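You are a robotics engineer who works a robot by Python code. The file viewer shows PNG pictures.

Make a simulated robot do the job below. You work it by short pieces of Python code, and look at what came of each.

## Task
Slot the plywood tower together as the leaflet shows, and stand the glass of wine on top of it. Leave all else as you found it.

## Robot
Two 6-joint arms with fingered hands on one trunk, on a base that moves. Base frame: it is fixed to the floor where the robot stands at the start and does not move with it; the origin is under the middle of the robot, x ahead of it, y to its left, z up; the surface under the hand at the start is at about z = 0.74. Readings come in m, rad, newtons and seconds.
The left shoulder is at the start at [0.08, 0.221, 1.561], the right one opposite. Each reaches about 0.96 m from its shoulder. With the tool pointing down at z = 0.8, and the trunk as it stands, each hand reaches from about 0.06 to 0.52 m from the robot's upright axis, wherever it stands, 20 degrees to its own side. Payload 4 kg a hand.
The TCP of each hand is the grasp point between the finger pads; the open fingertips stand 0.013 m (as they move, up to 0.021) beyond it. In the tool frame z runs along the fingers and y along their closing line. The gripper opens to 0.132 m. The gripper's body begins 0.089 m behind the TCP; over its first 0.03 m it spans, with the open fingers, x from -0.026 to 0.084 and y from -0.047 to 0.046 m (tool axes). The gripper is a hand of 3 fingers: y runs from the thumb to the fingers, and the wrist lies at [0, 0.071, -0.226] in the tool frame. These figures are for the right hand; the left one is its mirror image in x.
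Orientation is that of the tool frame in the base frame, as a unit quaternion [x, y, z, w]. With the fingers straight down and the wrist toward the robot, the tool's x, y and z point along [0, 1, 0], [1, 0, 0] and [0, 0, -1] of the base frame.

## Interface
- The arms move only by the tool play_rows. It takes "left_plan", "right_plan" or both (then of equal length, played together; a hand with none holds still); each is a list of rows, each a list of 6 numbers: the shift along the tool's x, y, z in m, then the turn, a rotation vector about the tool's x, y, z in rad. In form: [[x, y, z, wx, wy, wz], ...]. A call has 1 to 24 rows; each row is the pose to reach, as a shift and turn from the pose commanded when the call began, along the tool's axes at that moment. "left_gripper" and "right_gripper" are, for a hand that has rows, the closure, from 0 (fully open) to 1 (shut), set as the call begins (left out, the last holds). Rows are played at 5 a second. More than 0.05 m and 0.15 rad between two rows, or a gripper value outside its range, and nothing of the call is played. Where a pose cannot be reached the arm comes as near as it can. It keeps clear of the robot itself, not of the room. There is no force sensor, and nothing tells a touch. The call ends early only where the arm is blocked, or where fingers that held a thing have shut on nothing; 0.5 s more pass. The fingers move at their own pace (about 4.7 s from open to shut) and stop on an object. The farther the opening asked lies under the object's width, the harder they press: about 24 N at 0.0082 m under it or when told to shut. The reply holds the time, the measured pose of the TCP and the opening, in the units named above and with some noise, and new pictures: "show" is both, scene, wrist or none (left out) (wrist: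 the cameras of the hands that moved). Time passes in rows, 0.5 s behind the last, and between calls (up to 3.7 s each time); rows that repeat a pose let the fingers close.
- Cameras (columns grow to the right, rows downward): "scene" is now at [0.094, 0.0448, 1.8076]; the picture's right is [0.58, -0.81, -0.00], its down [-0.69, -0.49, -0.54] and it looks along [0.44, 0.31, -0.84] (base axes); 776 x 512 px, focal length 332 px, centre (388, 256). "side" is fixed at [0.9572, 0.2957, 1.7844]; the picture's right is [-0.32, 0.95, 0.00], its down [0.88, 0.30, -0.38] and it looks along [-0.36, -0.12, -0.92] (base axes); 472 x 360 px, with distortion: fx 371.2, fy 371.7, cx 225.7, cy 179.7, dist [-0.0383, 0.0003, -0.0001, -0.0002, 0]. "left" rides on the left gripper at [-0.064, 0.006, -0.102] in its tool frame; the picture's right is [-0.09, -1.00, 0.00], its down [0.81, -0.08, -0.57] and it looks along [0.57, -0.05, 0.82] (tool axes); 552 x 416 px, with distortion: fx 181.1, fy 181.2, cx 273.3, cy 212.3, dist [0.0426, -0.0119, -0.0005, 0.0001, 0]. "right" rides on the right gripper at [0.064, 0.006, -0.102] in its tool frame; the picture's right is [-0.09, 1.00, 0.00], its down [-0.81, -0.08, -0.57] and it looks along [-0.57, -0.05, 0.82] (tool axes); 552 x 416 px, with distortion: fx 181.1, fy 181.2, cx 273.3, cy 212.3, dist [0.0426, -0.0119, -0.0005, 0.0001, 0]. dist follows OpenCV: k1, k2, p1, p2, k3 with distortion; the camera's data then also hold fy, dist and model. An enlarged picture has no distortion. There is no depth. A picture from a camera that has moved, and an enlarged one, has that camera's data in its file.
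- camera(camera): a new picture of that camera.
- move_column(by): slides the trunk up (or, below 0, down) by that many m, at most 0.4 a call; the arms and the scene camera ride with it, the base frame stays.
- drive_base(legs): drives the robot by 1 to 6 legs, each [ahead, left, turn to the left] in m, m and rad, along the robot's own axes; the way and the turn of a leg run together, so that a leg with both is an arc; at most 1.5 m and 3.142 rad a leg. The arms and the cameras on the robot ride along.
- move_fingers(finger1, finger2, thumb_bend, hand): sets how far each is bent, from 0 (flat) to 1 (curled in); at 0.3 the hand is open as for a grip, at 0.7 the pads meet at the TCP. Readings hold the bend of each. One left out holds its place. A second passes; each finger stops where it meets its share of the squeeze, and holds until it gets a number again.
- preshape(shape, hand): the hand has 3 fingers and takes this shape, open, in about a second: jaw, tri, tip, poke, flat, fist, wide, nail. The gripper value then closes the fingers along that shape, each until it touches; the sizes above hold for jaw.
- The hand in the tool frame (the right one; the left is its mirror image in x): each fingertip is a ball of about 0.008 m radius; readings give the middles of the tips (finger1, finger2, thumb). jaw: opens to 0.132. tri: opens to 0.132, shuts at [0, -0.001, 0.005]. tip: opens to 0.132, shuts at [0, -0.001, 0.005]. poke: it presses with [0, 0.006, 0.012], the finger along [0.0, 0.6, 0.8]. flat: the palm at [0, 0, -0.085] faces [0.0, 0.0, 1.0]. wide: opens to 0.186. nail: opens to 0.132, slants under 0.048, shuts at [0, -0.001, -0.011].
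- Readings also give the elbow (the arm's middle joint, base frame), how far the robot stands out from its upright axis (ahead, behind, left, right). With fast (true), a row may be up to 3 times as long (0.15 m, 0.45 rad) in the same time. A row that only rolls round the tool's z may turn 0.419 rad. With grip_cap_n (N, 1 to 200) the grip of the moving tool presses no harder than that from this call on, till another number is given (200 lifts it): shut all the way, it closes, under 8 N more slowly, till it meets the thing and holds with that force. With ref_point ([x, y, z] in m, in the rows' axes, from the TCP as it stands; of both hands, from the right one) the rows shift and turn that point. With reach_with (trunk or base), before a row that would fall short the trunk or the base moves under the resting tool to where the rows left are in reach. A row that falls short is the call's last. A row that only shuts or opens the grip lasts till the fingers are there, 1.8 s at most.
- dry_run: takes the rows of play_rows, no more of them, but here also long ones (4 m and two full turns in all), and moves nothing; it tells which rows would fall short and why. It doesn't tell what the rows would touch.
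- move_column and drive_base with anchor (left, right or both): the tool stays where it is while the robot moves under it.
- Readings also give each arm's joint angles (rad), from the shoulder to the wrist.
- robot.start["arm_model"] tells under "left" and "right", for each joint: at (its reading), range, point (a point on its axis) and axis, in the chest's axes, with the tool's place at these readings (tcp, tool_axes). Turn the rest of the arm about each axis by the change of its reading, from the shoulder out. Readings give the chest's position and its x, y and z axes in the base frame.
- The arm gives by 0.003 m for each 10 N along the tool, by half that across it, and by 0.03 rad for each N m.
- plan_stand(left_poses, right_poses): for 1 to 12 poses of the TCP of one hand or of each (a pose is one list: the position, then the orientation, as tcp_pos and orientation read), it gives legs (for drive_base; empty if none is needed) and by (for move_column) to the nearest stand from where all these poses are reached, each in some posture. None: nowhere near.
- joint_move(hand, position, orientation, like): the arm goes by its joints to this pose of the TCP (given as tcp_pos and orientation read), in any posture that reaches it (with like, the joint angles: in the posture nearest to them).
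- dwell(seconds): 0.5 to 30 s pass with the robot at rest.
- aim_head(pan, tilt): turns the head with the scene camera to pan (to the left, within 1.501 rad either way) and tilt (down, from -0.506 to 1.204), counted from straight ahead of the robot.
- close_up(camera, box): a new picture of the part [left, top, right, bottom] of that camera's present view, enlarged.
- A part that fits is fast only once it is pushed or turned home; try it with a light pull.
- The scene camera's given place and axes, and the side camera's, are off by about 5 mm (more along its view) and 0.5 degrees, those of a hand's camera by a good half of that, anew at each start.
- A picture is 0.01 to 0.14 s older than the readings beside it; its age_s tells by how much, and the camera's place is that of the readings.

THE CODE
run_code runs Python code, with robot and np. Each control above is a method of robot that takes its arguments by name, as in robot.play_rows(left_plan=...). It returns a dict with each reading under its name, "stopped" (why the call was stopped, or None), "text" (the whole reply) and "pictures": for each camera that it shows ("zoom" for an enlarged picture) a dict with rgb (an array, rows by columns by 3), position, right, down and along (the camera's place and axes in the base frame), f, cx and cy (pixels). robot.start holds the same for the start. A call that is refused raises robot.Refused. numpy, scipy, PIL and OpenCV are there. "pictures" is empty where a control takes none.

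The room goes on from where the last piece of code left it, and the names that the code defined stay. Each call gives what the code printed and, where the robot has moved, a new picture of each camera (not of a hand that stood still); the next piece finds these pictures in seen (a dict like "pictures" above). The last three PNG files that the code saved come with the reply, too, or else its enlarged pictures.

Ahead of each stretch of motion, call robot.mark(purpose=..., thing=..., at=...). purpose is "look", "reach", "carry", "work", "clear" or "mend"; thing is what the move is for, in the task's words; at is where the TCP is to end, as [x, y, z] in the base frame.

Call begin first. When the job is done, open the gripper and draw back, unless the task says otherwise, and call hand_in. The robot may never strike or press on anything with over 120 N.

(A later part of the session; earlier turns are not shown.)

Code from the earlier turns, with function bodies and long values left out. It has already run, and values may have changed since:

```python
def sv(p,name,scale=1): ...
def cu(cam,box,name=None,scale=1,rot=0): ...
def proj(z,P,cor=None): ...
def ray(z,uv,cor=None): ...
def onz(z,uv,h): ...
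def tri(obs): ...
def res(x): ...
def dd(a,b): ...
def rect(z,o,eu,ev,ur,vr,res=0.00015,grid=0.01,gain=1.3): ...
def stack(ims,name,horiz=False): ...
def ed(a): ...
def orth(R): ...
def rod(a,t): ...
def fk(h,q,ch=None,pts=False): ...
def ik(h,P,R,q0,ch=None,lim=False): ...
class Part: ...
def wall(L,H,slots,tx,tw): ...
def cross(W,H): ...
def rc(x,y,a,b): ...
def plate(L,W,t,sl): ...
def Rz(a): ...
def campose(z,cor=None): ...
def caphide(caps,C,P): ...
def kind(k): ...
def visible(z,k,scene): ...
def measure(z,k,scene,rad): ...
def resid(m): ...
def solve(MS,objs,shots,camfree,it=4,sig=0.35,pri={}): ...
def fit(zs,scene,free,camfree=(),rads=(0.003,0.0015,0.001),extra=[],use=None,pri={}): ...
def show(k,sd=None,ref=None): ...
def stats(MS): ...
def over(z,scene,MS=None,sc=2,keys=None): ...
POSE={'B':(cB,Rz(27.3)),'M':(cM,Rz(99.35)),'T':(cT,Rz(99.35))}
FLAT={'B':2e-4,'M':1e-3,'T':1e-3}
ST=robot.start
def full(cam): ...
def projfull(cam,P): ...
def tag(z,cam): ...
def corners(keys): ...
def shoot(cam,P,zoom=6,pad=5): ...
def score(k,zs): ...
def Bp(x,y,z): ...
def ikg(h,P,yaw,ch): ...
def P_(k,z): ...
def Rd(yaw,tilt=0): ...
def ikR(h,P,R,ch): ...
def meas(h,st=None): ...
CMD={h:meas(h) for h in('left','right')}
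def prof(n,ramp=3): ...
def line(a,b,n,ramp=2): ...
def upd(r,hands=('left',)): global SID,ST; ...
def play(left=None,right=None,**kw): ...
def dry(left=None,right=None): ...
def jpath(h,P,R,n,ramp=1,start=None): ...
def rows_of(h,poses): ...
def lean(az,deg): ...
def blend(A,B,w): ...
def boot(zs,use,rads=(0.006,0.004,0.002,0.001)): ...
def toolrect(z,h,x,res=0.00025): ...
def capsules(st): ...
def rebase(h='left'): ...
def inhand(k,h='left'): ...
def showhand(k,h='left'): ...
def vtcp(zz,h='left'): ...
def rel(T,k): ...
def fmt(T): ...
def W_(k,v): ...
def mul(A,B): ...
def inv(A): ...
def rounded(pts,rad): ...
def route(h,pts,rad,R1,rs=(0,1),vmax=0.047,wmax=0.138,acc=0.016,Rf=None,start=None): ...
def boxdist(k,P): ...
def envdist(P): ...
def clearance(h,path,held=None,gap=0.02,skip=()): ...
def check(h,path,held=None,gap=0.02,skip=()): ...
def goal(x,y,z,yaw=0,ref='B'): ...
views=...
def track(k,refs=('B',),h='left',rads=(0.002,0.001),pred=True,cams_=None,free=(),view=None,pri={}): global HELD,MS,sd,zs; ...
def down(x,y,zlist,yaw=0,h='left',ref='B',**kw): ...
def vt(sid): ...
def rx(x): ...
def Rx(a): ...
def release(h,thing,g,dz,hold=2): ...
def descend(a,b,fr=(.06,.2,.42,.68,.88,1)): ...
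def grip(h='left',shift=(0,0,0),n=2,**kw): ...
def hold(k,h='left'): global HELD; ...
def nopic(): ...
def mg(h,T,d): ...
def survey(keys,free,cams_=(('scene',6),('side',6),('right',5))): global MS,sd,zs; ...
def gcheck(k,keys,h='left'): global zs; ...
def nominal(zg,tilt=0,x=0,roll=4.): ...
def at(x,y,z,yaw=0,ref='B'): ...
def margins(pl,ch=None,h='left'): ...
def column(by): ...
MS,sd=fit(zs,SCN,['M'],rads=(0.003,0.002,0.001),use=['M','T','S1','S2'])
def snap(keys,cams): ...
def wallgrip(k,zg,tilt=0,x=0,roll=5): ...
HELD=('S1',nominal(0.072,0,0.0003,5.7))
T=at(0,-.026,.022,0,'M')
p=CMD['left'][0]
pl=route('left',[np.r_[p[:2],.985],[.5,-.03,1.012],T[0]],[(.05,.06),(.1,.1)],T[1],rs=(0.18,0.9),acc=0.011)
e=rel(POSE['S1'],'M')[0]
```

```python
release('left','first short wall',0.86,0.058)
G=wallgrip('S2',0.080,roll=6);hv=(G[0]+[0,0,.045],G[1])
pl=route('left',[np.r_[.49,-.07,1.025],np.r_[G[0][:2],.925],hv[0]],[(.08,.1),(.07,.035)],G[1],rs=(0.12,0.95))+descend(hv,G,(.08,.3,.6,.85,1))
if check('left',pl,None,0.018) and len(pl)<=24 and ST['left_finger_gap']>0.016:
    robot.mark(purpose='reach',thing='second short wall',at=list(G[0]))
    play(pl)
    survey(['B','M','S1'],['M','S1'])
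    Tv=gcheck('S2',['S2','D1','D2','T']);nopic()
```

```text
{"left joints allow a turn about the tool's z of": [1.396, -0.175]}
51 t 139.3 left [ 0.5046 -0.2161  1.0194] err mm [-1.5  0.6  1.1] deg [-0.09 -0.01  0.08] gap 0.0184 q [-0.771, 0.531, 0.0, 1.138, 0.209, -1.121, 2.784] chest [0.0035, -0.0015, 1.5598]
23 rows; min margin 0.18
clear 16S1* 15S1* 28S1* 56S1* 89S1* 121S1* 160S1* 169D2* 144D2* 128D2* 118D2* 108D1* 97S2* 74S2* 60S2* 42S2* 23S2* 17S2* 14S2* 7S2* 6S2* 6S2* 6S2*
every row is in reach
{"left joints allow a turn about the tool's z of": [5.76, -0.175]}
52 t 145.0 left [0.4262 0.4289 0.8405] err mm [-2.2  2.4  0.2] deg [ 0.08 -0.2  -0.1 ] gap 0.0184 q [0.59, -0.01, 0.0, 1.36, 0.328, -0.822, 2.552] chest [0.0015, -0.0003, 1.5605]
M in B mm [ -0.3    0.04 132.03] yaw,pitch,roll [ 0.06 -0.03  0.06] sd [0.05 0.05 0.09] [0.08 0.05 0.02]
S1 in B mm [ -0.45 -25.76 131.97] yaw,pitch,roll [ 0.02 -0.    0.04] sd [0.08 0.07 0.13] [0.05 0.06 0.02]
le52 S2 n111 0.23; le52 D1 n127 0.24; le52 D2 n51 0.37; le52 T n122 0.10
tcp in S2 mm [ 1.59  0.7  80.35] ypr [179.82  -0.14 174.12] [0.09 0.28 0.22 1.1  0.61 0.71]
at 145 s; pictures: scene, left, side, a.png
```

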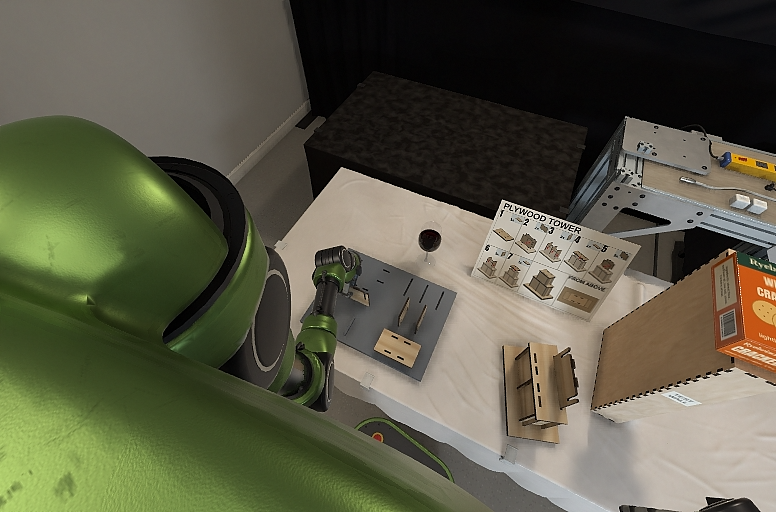

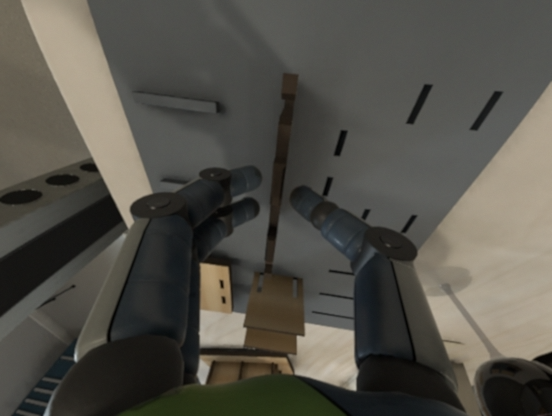

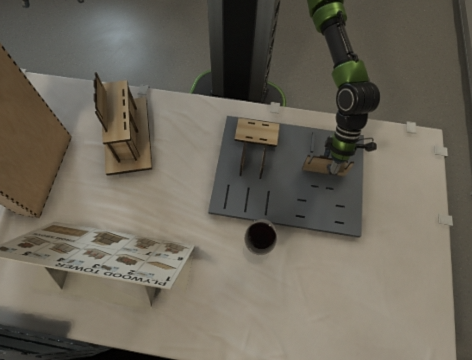

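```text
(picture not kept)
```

```python
grip(shift=POSE['S2'][1]@[-.0008,-.0008,0],n=3);print(ST['left_fingertips'])
FLAT.pop('S2');HELD=('S2',nominal(0.079,0.8,0.0,6.5))
T=at(0,.026,.022,0,'M');p=CMD['left'][0]
pl=route('left',[np.r_[p[:2],.90],[.47,.33,.975],[.48,-.03,1.015],T[0]],[(.025,.04),(.05,.06),(.1,.1)],T[1],rs=(0.14,0.88),acc=0.011)
if check('left',pl,HELD,0.006) and len(pl)<=24:
    robot.mark(purpose='carry',thing='second short wall',at=list(at(0,.026,0,0,'M')[0]))
    play(pl)
    Tv=track('S2',('B','M','S1'),rads=(0.004,0.002,0.001));show('S2',sd,'M');views(Bp(0,.0,.17))
```

```text
{"left joints allow a turn about the tool's z of": [5.76, -0.175]}
53 t 146.2 left [0.4282 0.4268 0.8402] err mm [-1.1  1.  -0.1] deg [ 0.08 -0.2  -0.1 ] gap 0.0019 q [0.585, -0.009, 0.0, 1.356, 0.326, -0.82, 2.557] chest [0.0016, -0.0002, 1.5604]
[[-0.0128, 0.0089, 0.0055], [0.0116, 0.0096, 0.0051], [-0.0006, -0.0094, 0.0043]]
19 rows; min margin 0.18
clear 0Y 2Y 24Y 52Y 57D1 41D1 44D1 53D1 59D2 64D2 70D2 95D2 137D2 103M 66M 33M 14M 10M 10M
every row is in reach
{"left joints allow a turn about the tool's z of": [1.92, -0.175]}
54 t 151.0 left [ 0.482  -0.1713  0.9925] err mm [-1.  -0.   0.5] deg [ 0.09 -0.34  0.  ] gap 0.003 q [-0.744, 0.377, 0.0, 1.302, 0.22, -1.133, 2.756] chest [0.0017, -0.0025, 1.5614]
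sc54 B n296 0.06; sc54 M n324 0.09; sc54 S1 n191 0.09; sc54 S2 n258 0.09; si54 B n477 0.15; si54 M n477 0.12; si54 S1 n282 0.11; si54 S2 n300 0.07; le54 B n129 0.06; le54 M n92 0.30; le54 S1 n135 0.10; le54 S2 n34 0.09; ri54 B n206 0.11; ri54 M n660 0.07; ri54 S1 n419 0.07; ri54 S2 n186 0.05
S2 in B mm [ -3.14  26.94 154.22] yaw,pitch,roll [ 0.81  0.48 -0.38] sd [0.06 0.05 0.07] [0.04 0.06 0.02]
tcp in part mm [ 0.59 -1.36 78.67] ypr [179.18  -0.11 173.05] | tcp-cmd (B axes) [-1.5   0.79 -0.17] [-0.   -0.19 -0.07] [[-0.0128, 0.0089, 0.0055], [0.0116, 0.0096, 0.0051], [-0.0002, -0.0073, 0.003]]
S2 in M mm [-2.8  26.93 22.16] yaw,pitch,roll [ 0.75  0.51 -0.44] sd [0.06 0.05 0.07] [0.04 0.06 0.02]
at 151 s; pictures: scene, left, side, a.png
```

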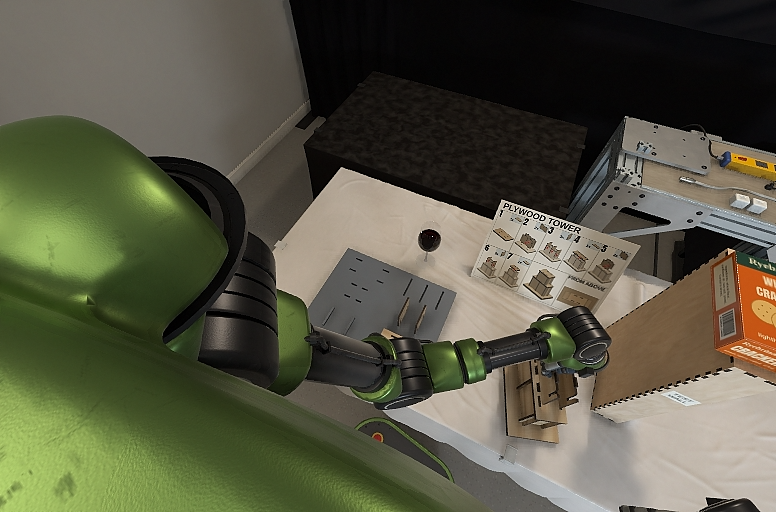

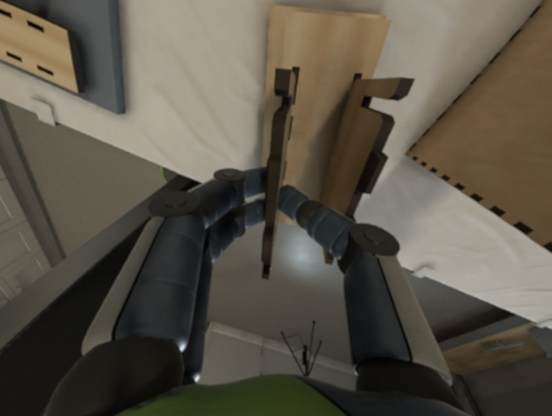

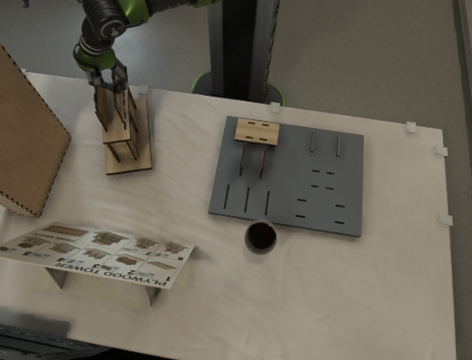

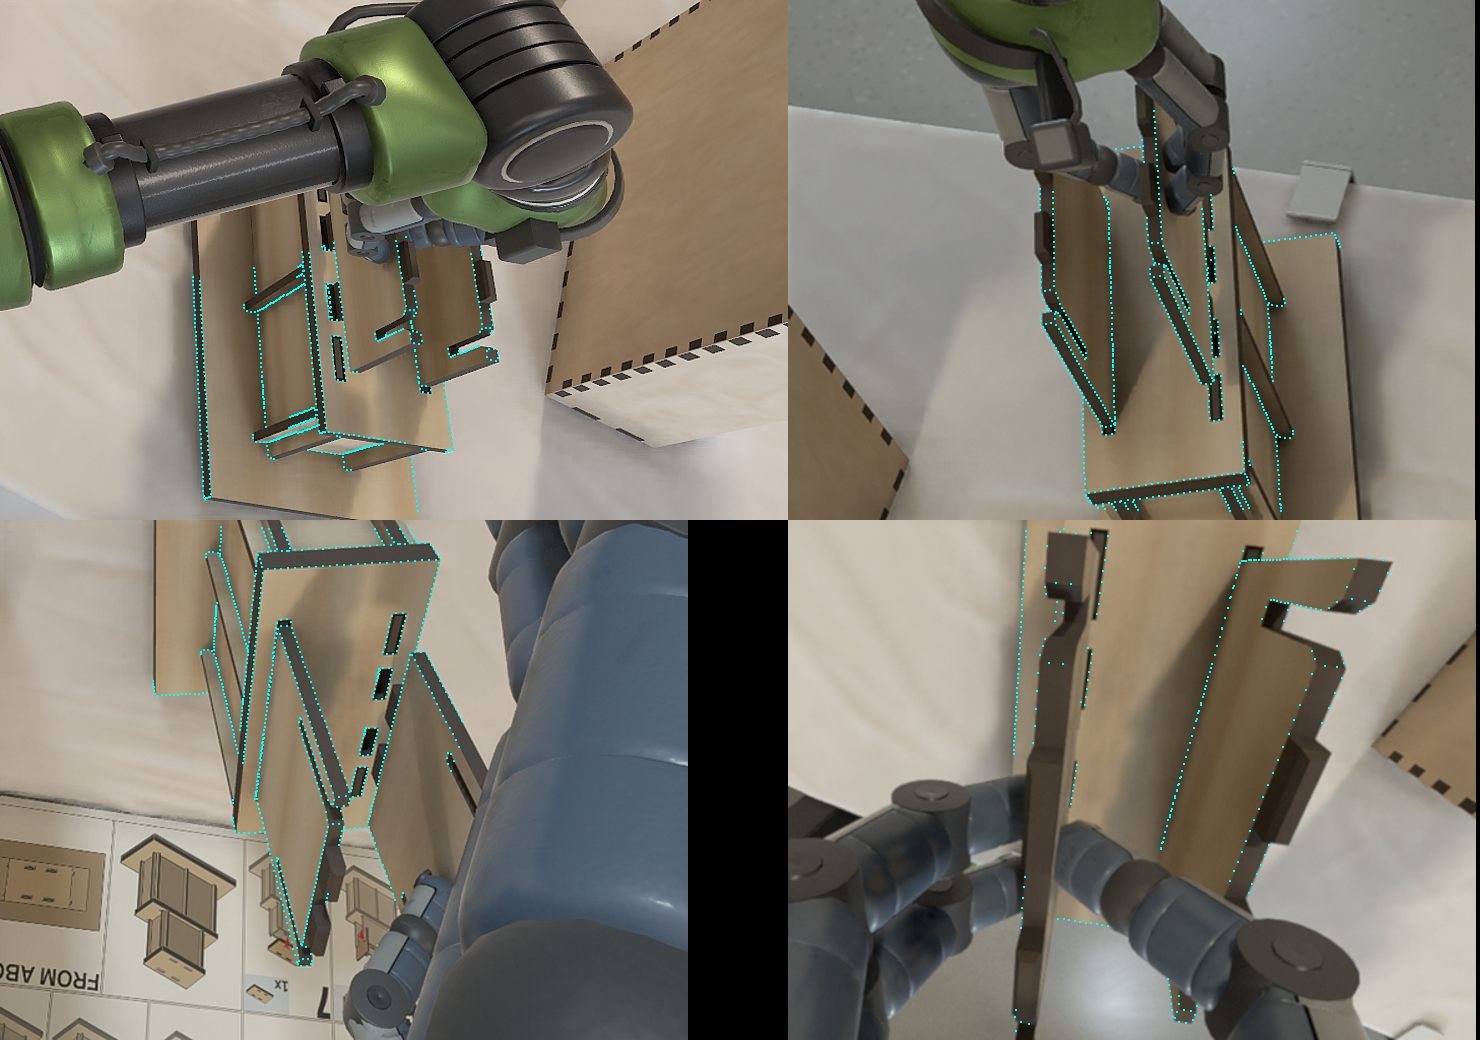

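```python
hold('S2');REF=('B','M','S1')
play(line(CMD['left'],at(-.0012,.026,.0145,0,'M'),3))
Tv=track('S2',REF);show('S2',sd,'M');nopic()
e=rel(POSE['S2'],'M')[0]
if abs(e[0])<.0015 and abs(e[1]-.026)<.0015:
    hold('S2')
    robot.mark(purpose='work',thing='second short wall into the middle deck',at=list(at(0,.026,0,0,'M')[0]))
    play([at(-.0001,.026,z,0,'M') for z in(.013,.011,.0085,.006)])
    Tv=track('S2',REF);show('S2',sd,'M')
    e=rel(POSE['S2'],'M')[0]
    if e[2]<0.007 and abs(e[1]-.026)<.0007:
        play([at(-.0001,.026,z,0,'M') for z in(.003,.0005,-.001,-.002)])
        POSE['S2']=goal(0,.026,0.0003,0,'M');Tv=track('S2',REF,pred=False,free=['M','S1']);show('S2',sd,'M');views(Bp(0,0,.17))
```

```text
{"left joints allow a turn about the tool's z of": [1.745, -0.175]}
55 t 152.0 left [ 0.4827 -0.1704  0.9837] err mm [-1.8  1.9 -0.7] deg [ 0.14 -0.02  0.26] gap 0.003 q [-0.744, 0.389, 0.0, 1.262, 0.216, -1.115, 2.74] chest [0.0019, -0.0027, 1.5613]
sc55 B n293 0.06; sc55 M n300 0.09; sc55 S1 n193 0.08; sc55 S2 n227 0.08; si55 B n485 0.13; si55 M n429 0.09; si55 S1 n278 0.10; si55 S2 n311 0.11; le55 B n131 0.08; le55 M n93 0.28; le55 S1 n140 0.13; le55 S2 n35 0.23; ri55 B n183 0.11; ri55 M n334 0.07; ri55 S1 n261 0.08; ri55 S2 n122 0.08
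S2 in B mm [  0.11  27.4  145.78] yaw,pitch,roll [ 0.14 -0.21  0.61] sd [0.08 0.06 0.09] [0.05 0.07 0.03]
tcp in part mm [ 0.64 -1.2  78.75] ypr [179.37  -0.42 173.38] | tcp-cmd (B axes) [-0.04  1.59 -0.89] [ 0.23 -0.05  0.2 ] [[-0.0111, 0.0083, 0.003], [0.0116, 0.0096, 0.0051], [-0.0002, -0.0073, 0.003]]
S2 in M mm [ 0.44 27.37 13.72] yaw,pitch,roll [ 0.08 -0.18  0.55] sd [0.08 0.06 0.09] [0.05 0.07 0.03]
{"left joints allow a turn about the tool's z of": [1.745, -0.175]}
56 t 153.1 left [ 0.4848 -0.1718  0.9765] err mm [ 0.3  1.1 -0.2] deg [ 0.42 -0.21 -0.02] gap 0.003 q [-0.742, 0.389, 0.0, 1.237, 0.227, -1.087, 2.723] chest [0.0017, -0.0024, 1.5614]
sc56 B n293 0.06; sc56 M n303 0.10; sc56 S1 n200 0.09; sc56 S2 n234 0.08; si56 B n495 0.14; si56 M n438 0.12; si56 S1 n270 0.09; si56 S2 n317 0.08; le56 B n131 0.07; le56 M n84 0.45; le56 S1 n152 0.12; le56 S2 n34 0.10; ri56 B n181 0.12; ri56 M n322 0.06; ri56 S1 n274 0.08; ri56 S2 n159 0.07
S2 in B mm [  0.07  25.94 138.21] yaw,pitch,roll [-0.35 -0.01  0.35] sd [0.08 0.06 0.08] [0.05 0.06 0.02]
tcp in part mm [ 0.63 -1.19 78.6 ] ypr [179.37  -0.19 173.5 ] | tcp-cmd (B axes) [ 0.46  1.1  -0.92] [ 0.39 -0.26 -0.21] [[-0.0111, 0.0083, 0.003], [0.0116, 0.0096, 0.0051], [-0.0002, -0.0073, 0.003]]
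S2 in M mm [ 0.4  25.91  6.15] yaw,pitch,roll [-0.41  0.02  0.29] sd [0.08 0.06 0.08] [0.05 0.06 0.02]
{"left joints allow a turn about the tool's z of": [1.571, -0.175]}
57 t 154.1 left [ 0.4837 -0.1702  0.9692] err mm [-0.   1.3  1.6] deg [-0.12 -0.11  0.14] gap 0.003 q [-0.74, 0.384, 0.0, 1.225, 0.229, -1.065, 2.723] chest [0.0018, -0.0023, 1.5613]
sc57 B n296 0.06; sc57 M n296 0.10; sc57 S1 n204 0.09; sc57 S2 n213 0.12; si57 B n337 0.10; si57 M n218 0.09; si57 S1 n151 0.10; si57 S2 n163 0.09; le57 B n124 0.08; le57 M n94 0.39; le57 S1 n161 0.12; le57 S2 n33 0.10; ri57 B n179 0.10; ri57 M n327 0.10; ri57 S1 n281 0.08; ri57 S2 n178 0.10
S2 in B mm [ -0.03  26.35 131.91] yaw,pitch,roll [ 0.08  0.06 -0.26] sd [0.1  0.1  0.15] [0.07 0.08 0.03]
M in B mm [ -0.28   0.14 131.95] yaw,pitch,roll [ 0.06 -0.03 -0.  ] sd [0.05 0.05 0.1 ] [0.09 0.06 0.03]
S1 in B mm [ -0.39 -25.65 131.89] yaw,pitch,roll [ 0.01 -0.   -0.  ] sd [0.08 0.07 0.14] [0.05 0.05 0.03]
tcp in part mm [ 0.65 -1.19 78.41] ypr [179.34  -0.11 173.26] | tcp-cmd (B axes) [0.53 0.75 1.67] [-0.07  0.   -0.02] [[-0.0111, 0.0083, 0.003], [0.0116, 0.0096, 0.0051], [-0.0002, -0.0073, 0.003]]
S2 in M mm [ 0.28 26.21 -0.04] yaw,pitch,roll [ 0.01  0.09 -0.25] sd [0.1  0.1  0.15] [0.07 0.08 0.03]
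at 154 s; pictures: scene, left, side, a.png
```

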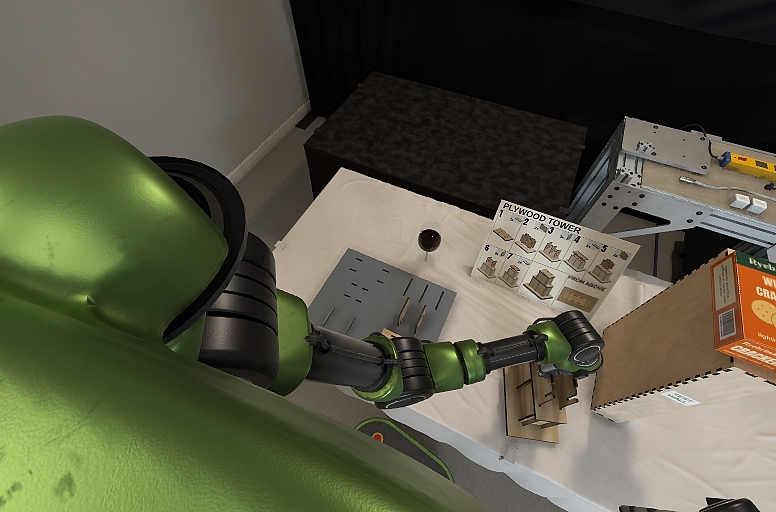

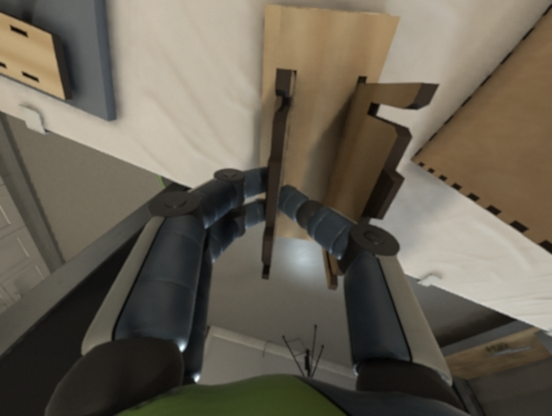

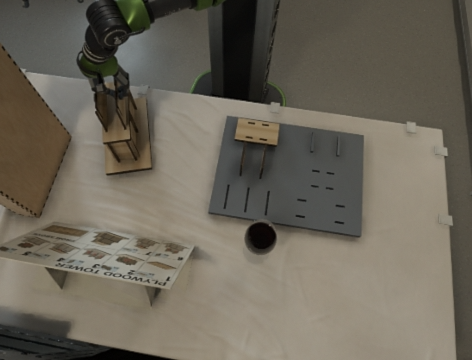

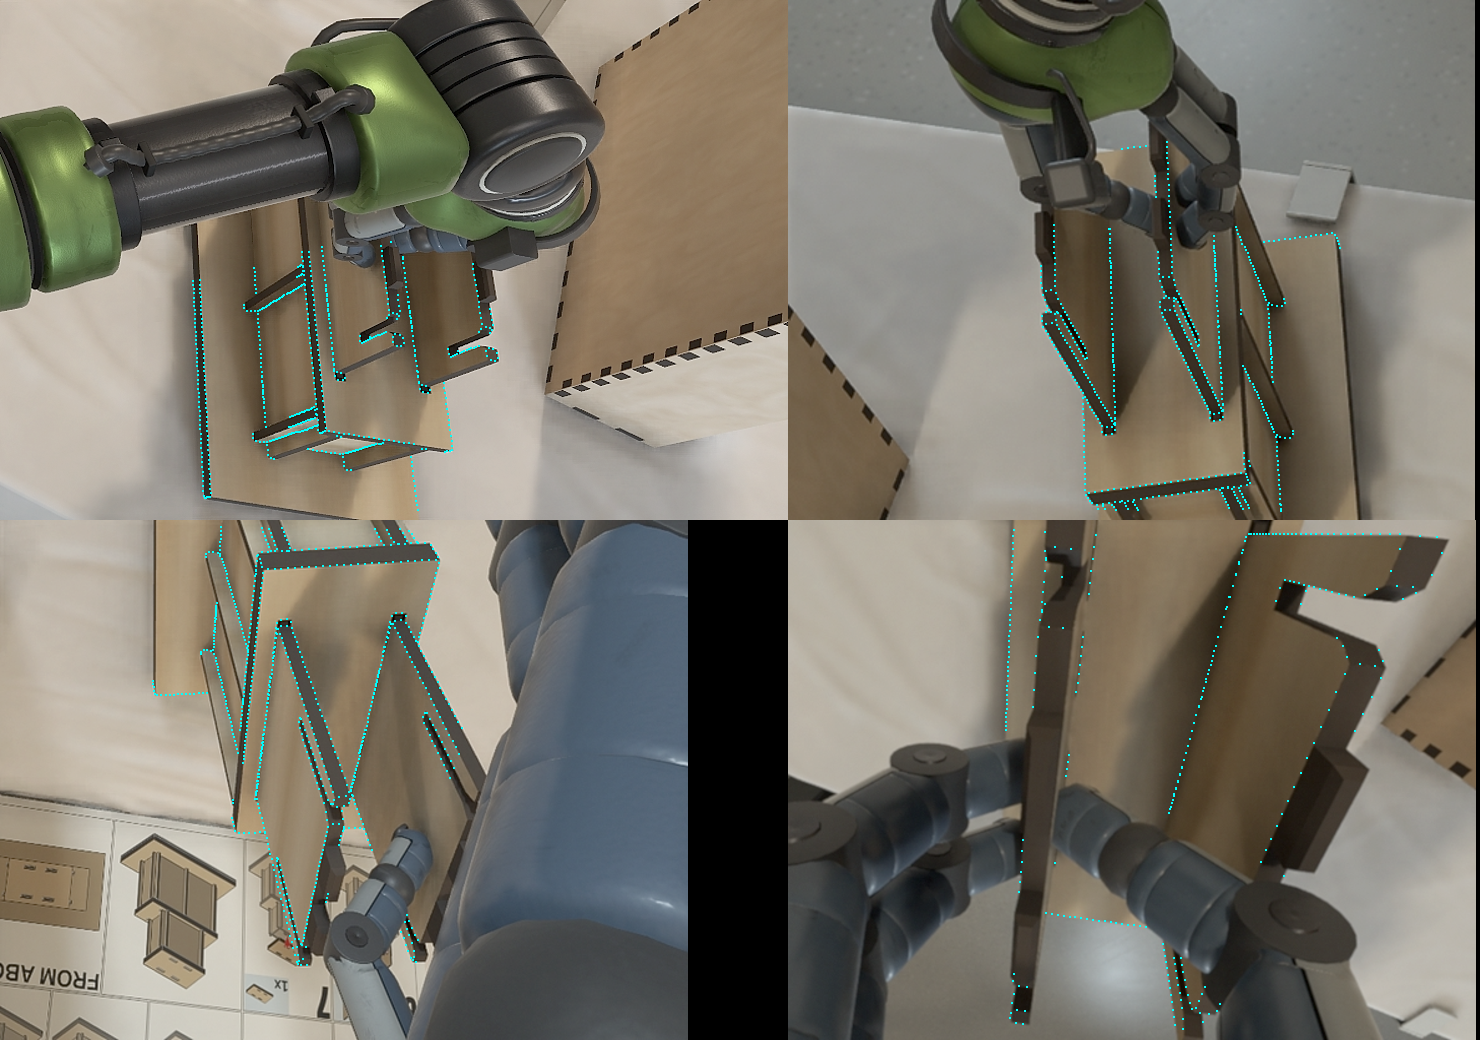

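```python
release('left','second short wall',0.86,0.05)
G=wallgrip('D2',0.081,-10,0.0003);hv=(G[0]+[0,0,.035],G[1])
pl=route('left',[np.r_[.483,-.11,1.02],np.r_[G[0][:2],.905],hv[0]],[(.04,.04),(.07,.035)],G[1],rs=(0.08,0.9))+descend(hv,G,(.08,.3,.6,.85,1))
if check('left',pl,None,0.018) and len(pl)<=24 and ST['left_finger_gap']>0.016:
    robot.mark(purpose='reach',thing='first upper cross wall',at=list(G[0]))
    play(pl)
    survey(['B','M','S1','S2'],['M','S1','S2'])
    Tv=gcheck('D2',['D1','D2','T']);nopic()
```

```text
{"left joints allow a turn about the tool's z of": [2.269, -0.175]}
58 t 156.6 left [ 0.4819 -0.1691  1.0176] err mm [-1.8  2.4 -0. ] deg [-0.   -0.08  0.14] gap 0.0204 q [-0.742, 0.377, 0.0, 1.375, 0.213, -1.204, 2.758] chest [0.0023, -0.0023, 1.5612]
17 rows; min margin 0.27
clear 16S2* 14S2* 23S2* 42S2* 64S2* 92S2* 129S2* 102D2* 68D2* 42D2* 23D2* 17D2* 14D2* 9D2* 6D2* 6D2* 6D2*
every row is in reach
{"left joints allow a turn about the tool's z of": [4.887, -1.047]}
59 t 161.1 left [0.4811 0.1876 0.8293] err mm [-1.3  1.   0.5] deg [0.05 0.04 0.17] gap 0.0204 q [0.03, -0.012, 0.0, 1.312, 0.653, -1.131, 1.41] chest [0.0022, 0.0001, 1.5604]
M in B mm [ -0.3   -0.   131.95] yaw,pitch,roll [ 0.06 -0.04 -0.  ] sd [0.05 0.05 0.09] [0.08 0.05 0.02]
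S1 in B mm [ -0.43 -25.81 131.89] yaw,pitch,roll [ 0.01 -0.    0.03] sd [0.08 0.07 0.12] [0.05 0.06 0.02]
S2 in B mm [  0.01  26.18 131.86] yaw,pitch,roll [ 0.07 -0.    0.04] sd [0.09 0.08 0.14] [0.06 0.07 0.02]
le59 D1 n50 0.12; le59 D2 n77 0.17; le59 T n222 0.13
tcp in D2 mm [-0.1   0.99 81.27] ypr [179.97  10.08 174.97] [0.12 0.18 0.1  0.82 0.86 0.91]
at 161 s; pictures: scene, left, side, a.png
```

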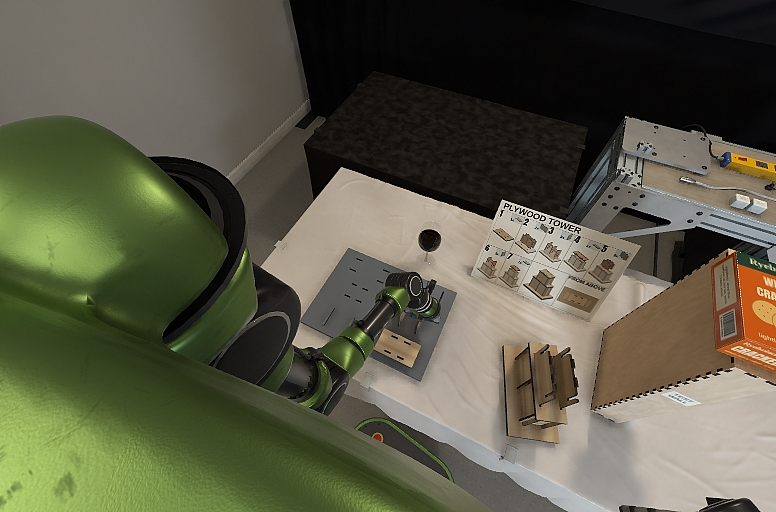

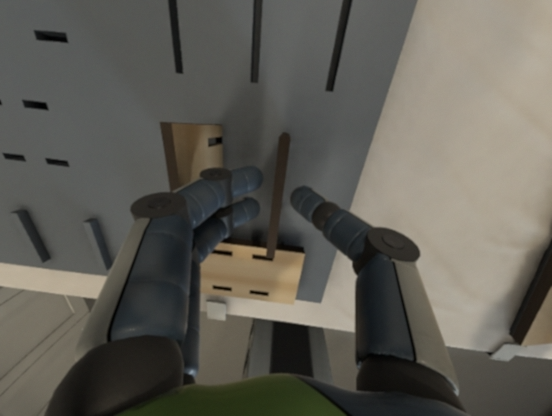

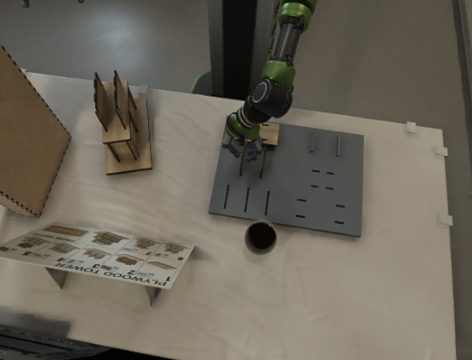

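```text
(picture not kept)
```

```python
grip(shift=POSE['D2'][1]@[0,-.001,0],n=3);print(ST['left_fingertips'])
FLAT.pop('D2');HELD=('D2',nominal(0.080,-10,0.0003,6.2))
T=at(0.053,0,.104,-90,'M');p=CMD['left'][0];REF=('B','M','S1','S2')
pl=route('left',[p+[0,0,.08],T[0]+[0.0,.17,.016],T[0]],[(.04,.04),(.06,.05)],T[1],rs=(0.42,1.0),acc=0.011,vmax=0.045)
if check('left',pl,HELD,0.006) and len(pl)<=24:
    robot.mark(purpose='carry',thing='first upper cross wall',at=list(at(.053,0,0,-90,'M')[0]))
    play(pl)
    Tv=track('D2',REF,rads=(0.004,0.002,0.001));show('D2',sd,'M');views(Bp(0.04,0,.23))
else: margins(pl)
```

```text
{"left joints allow a turn about the tool's z of": [4.887, -1.047]}
60 t 162.2 left [0.4828 0.187  0.8281] err mm [ 0.2  1.3 -0.7] deg [0.05 0.04 0.17] gap 0.0028 q [0.028, -0.01, 0.0, 1.307, 0.653, -1.127, 1.412] chest [0.0022, 0.0001, 1.5603]
[[-0.0122, 0.0075, 0.005], [0.0119, 0.0082, 0.0053], [0.0001, -0.0101, 0.0034]]
19 rows; min margin 0.12
clear 0Y 1Y 22Y 46T 73T 104T 139T 161S2* 155S2* 150S2* 127S2 102S2 76S2 50S2 27S2 11S2 8S2 6S1 6S1
every row is in reach
{"left joints allow a turn about the tool's z of": [0.175, -1.745]}
61 t 167.3 left [ 0.5415 -0.1682  1.0758] err mm [0.3 1.9 0.8] deg [ 0.05  0.05 -0.  ] gap 0.0029 q [-0.602, 0.597, 0.0, 1.183, 0.623, -1.878, 1.189] chest [0.0027, -0.0023, 1.5607]
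sc61 B n403 0.09; sc61 M n414 0.09; sc61 S1 n339 0.07; sc61 S2 n332 0.09; sc61 D2 n131 0.11; si61 B n593 0.11; si61 M n486 0.10; si61 S1 n235 0.11; si61 S2 n477 0.11; si61 D2 n295 0.09; le61 B n134 0.29; le61 M n90 0.35; le61 S1 n74 0.11; le61 S2 n141 0.19; le61 D2 n21 0.11; ri61 B n362 0.10; ri61 M n635 0.10; ri61 S1 n598 0.08; ri61 S2 n388 0.09; ri61 D2 n95 0.14
D2 in B mm [ 53.14   2.69 237.05] yaw,pitch,roll [-90.24   0.27  -0.34] sd [0.05 0.05 0.07] [0.05 0.05 0.08]
tcp in part mm [ 0.4  -0.4  78.99] ypr [-179.88   10.02  173.37] | tcp-cmd (B axes) [1.21 2.14 0.05] [ 0.25 -0.06 -0.11] [[-0.0122, 0.0075, 0.005], [0.0119, 0.0082, 0.0053], [0.0008, -0.0099, 0.0034]]
D2 in M mm [ 53.5    2.62 105.06] yaw,pitch,roll [-90.3    0.28  -0.37] sd [0.05 0.05 0.07] [0.05 0.05 0.08]
at 167 s; pictures: scene, left, side, a.png
```

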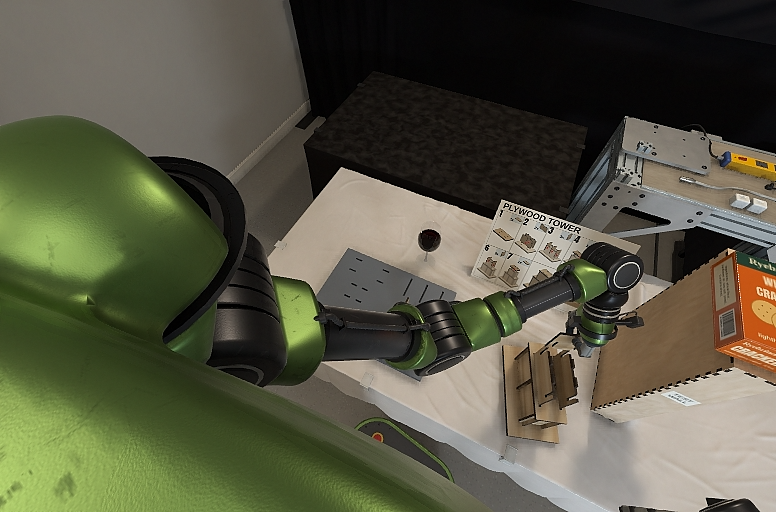

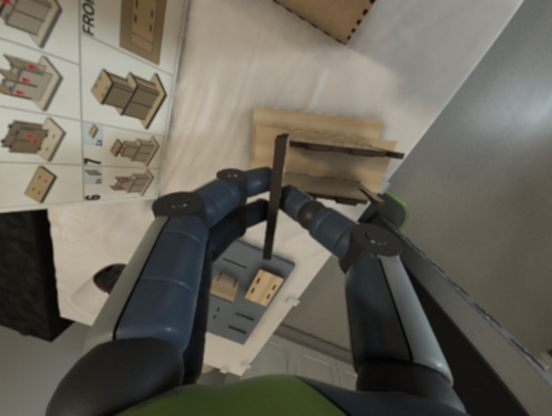

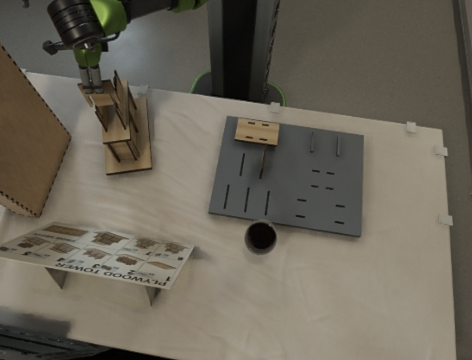

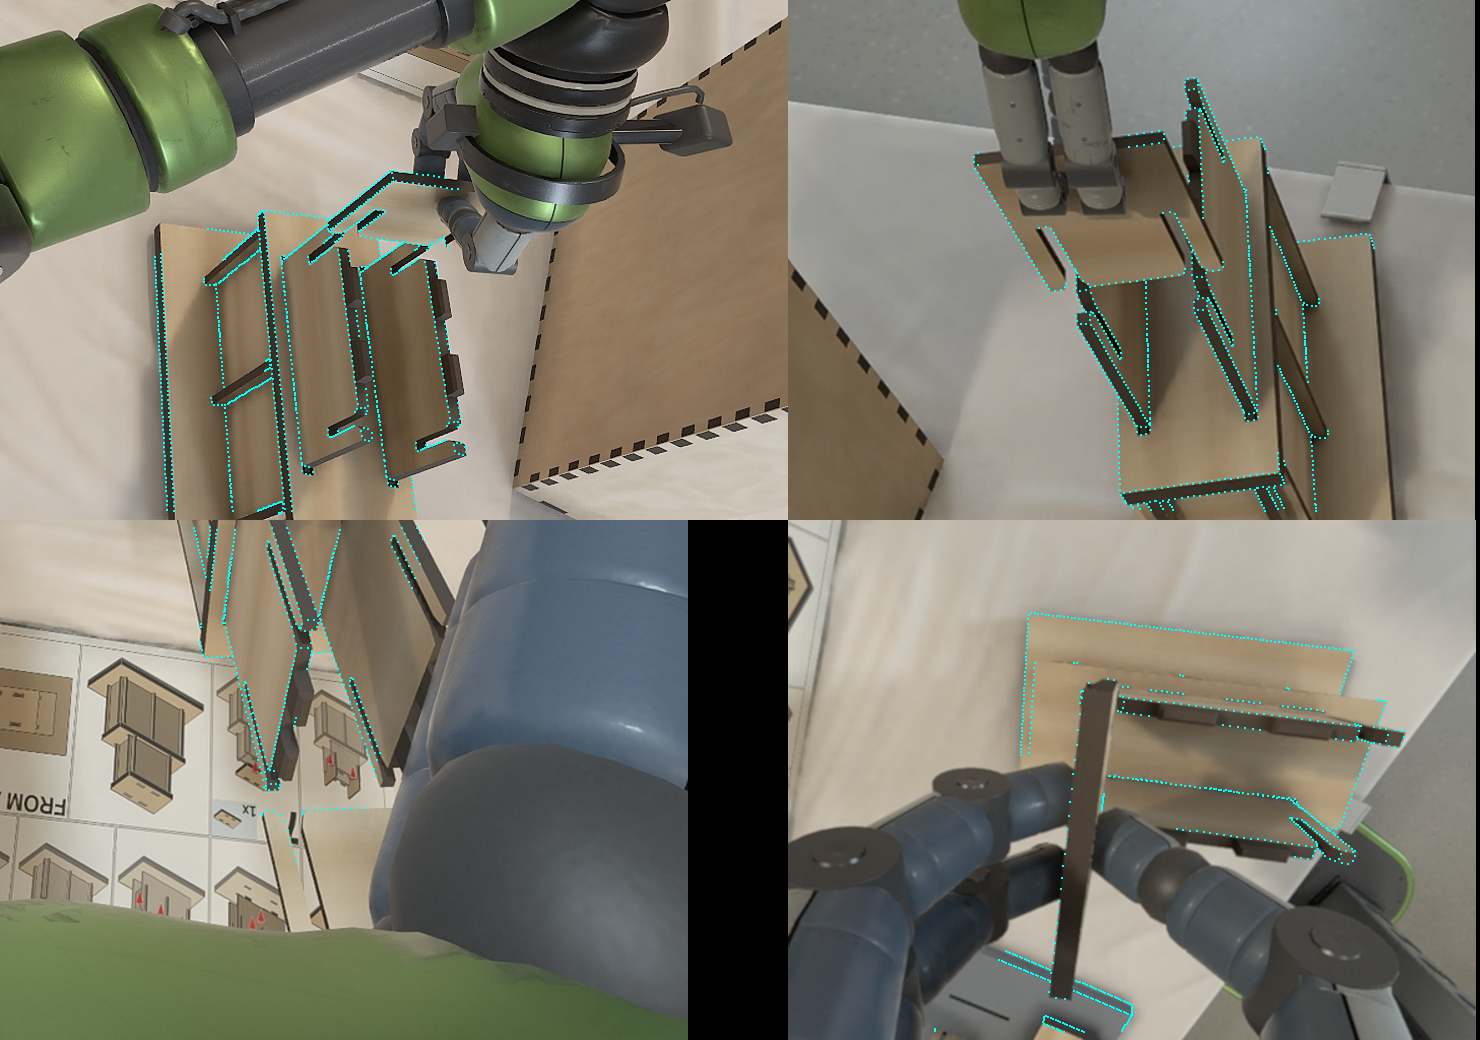

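```python
hold('D2')
robot.mark(purpose='work',thing='first upper cross wall into the short walls',at=list(at(.053,0,0,-90,'M')[0]))
play(line(CMD['left'],at(.0534,.0007,.097,-90,'M'),2,1)+[at(.0535,.0007,z,-90,'M') for z in(.093,.088,.082,.074,.065,.058,.053)])
Tv=track('D2',REF,free=('S1','S2'));show('D2',sd,'M');nopic()
```

```text
{"left joints allow a turn about the tool's z of": [4.189, -1.745]}
62 t 169.6 left [ 0.5409 -0.1687  1.0236] err mm [-0.6  3.   0.7] deg [ 0.23 -0.09  0.25] gap 0.0029 q [-0.609, 0.588, 0.0, 1.047, 0.597, -1.742, 1.11] chest [0.0027, -0.0023, 1.5607]
sc62 B n405 0.09; sc62 M n422 0.09; sc62 S1 n276 0.08; sc62 S2 n309 0.10; sc62 D2 n105 0.14; si62 B n670 0.13; si62 M n494 0.11; si62 S1 n187 0.09; si62 S2 n446 0.11; si62 D2 n206 0.16; le62 B n131 0.37; le62 M n90 0.49; le62 S1 n198 0.20; le62 S2 n112 0.19; le62 D2 n20 0.15; ri62 B n187 0.10; ri62 M n477 0.11; ri62 S1 n352 0.10; ri62 S2 n211 0.13; ri62 D2 n64 0.20
D2 in B mm [ 52.5    0.13 185.22] yaw,pitch,roll [-89.75  -0.04   0.2 ] sd [0.07 0.07 0.09] [0.07 0.06 0.1 ]
S1 in B mm [ -0.45 -25.79 131.89] yaw,pitch,roll [0.02 0.01 0.02] sd [0.08 0.07 0.08] [0.05 0.06 0.02]
S2 in B mm [ -0.09  26.16 131.86] yaw,pitch,roll [0.06 0.08 0.02] sd [0.07 0.06 0.1 ] [0.05 0.06 0.02]
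tcp in part mm [ 0.29 -0.37 78.78] ypr [-179.83   10.08  173.35] | tcp-cmd (B axes) [0.32 1.67 0.07] [ 0.17 -0.24  0.13] [[-0.0122, 0.0075, 0.005], [0.0119, 0.0082, 0.0053], [0.0008, -0.0099, 0.0034]]
D2 in M mm [52.83  0.07 53.24] yaw,pitch,roll [-89.82  -0.03   0.17] sd [0.07 0.07 0.09] [0.07 0.06 0.1 ]
at 170 s; pictures: scene, left, side, a.png
```

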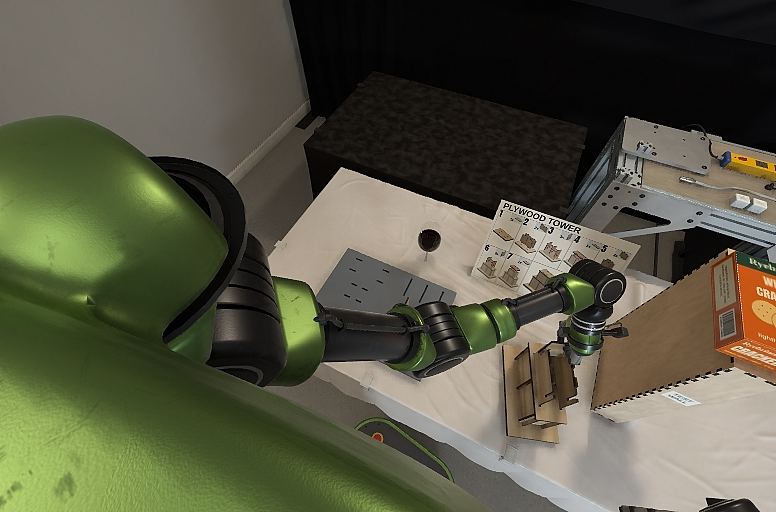

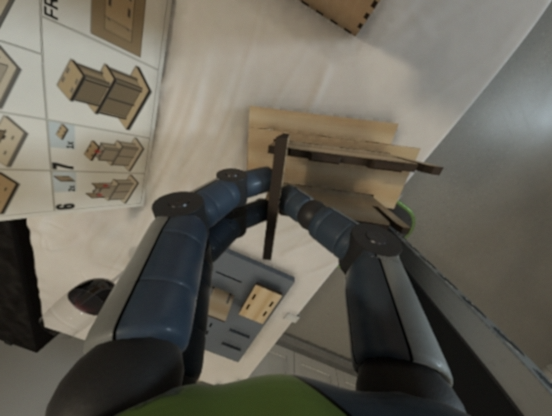

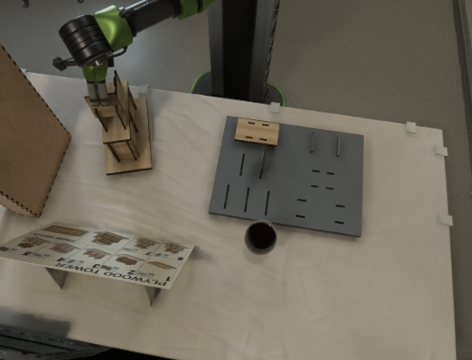

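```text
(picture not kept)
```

```python
hold('D2')
play([at(.0531,.0002,z,-90,'M') for z in(.051,.047,.043,.039,.034,.027,.020,.013,.008,.004,.001,-.0015)])
POSE['D2']=goal(.053,0,0.0003,-90,'M')
Tv=track('D2',REF,pred=False,free=('M','S1','S2'));show('D2',sd,'M');views(Bp(0.04,0,.2))
```

```text
{"left joints allow a turn about the tool's z of": [4.189, -1.745]}
63 t 172.2 left [ 0.5431 -0.1706  0.9698] err mm [1.1 0.8 1.6] deg [ 0.22 -0.22  0.01] gap 0.0031 q [-0.607, 0.623, 0.0, 0.827, 0.586, -1.597, 0.998] chest [0.0025, -0.0024, 1.5607]
sc63 B n407 0.07; sc63 M n434 0.10; sc63 S1 n262 0.07; sc63 S2 n316 0.13; sc63 D2 n84 0.11; si63 B n334 0.11; si63 M n230 0.09; si63 S1 n39 0.13; si63 S2 n152 0.13; si63 D2 n70 0.09; le63 B n234 0.52; le63 M n245 0.29; le63 S1 n581 0.17; le63 S2 n396 0.20; le63 D2 n29 0.13; ri63 B n181 0.10; ri63 M n310 0.13; ri63 S1 n236 0.08; ri63 S2 n145 0.16; ri63 D2 n50 0.10
D2 in B mm [ 53.27  -0.21 131.83] yaw,pitch,roll [-90.22  -0.07   0.18] sd [0.11 0.1  0.14] [0.09 0.09 0.11]
M in B mm [ -0.24  -0.07 131.86] yaw,pitch,roll [ 0.08 -0.03  0.  ] sd [0.05 0.05 0.1 ] [0.08 0.05 0.02]
S1 in B mm [ -0.21 -25.86 131.9 ] yaw,pitch,roll [-0.11 -0.01  0.04] sd [0.09 0.07 0.13] [0.05 0.06 0.03]
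S2 in B mm [ -0.04  26.03 131.93] yaw,pitch,roll [-0.16 -0.01 -0.01] sd [0.07 0.07 0.13] [0.04 0.06 0.03]
tcp in part mm [ 0.44 -0.1  78.79] ypr [-179.88    9.98  173.37] | tcp-cmd (B axes) [0.86 1.15 1.43] [ 0.2  -0.37 -0.22] [[-0.0122, 0.0075, 0.005], [0.0119, 0.0082, 0.0053], [0.0008, -0.0099, 0.0034]]
D2 in M mm [53.51 -0.21 -0.06] yaw,pitch,roll [-90.3   -0.08   0.15] sd [0.11 0.1  0.14] [0.09 0.09 0.11]
at 172 s; pictures: scene, left, side, a.png
```

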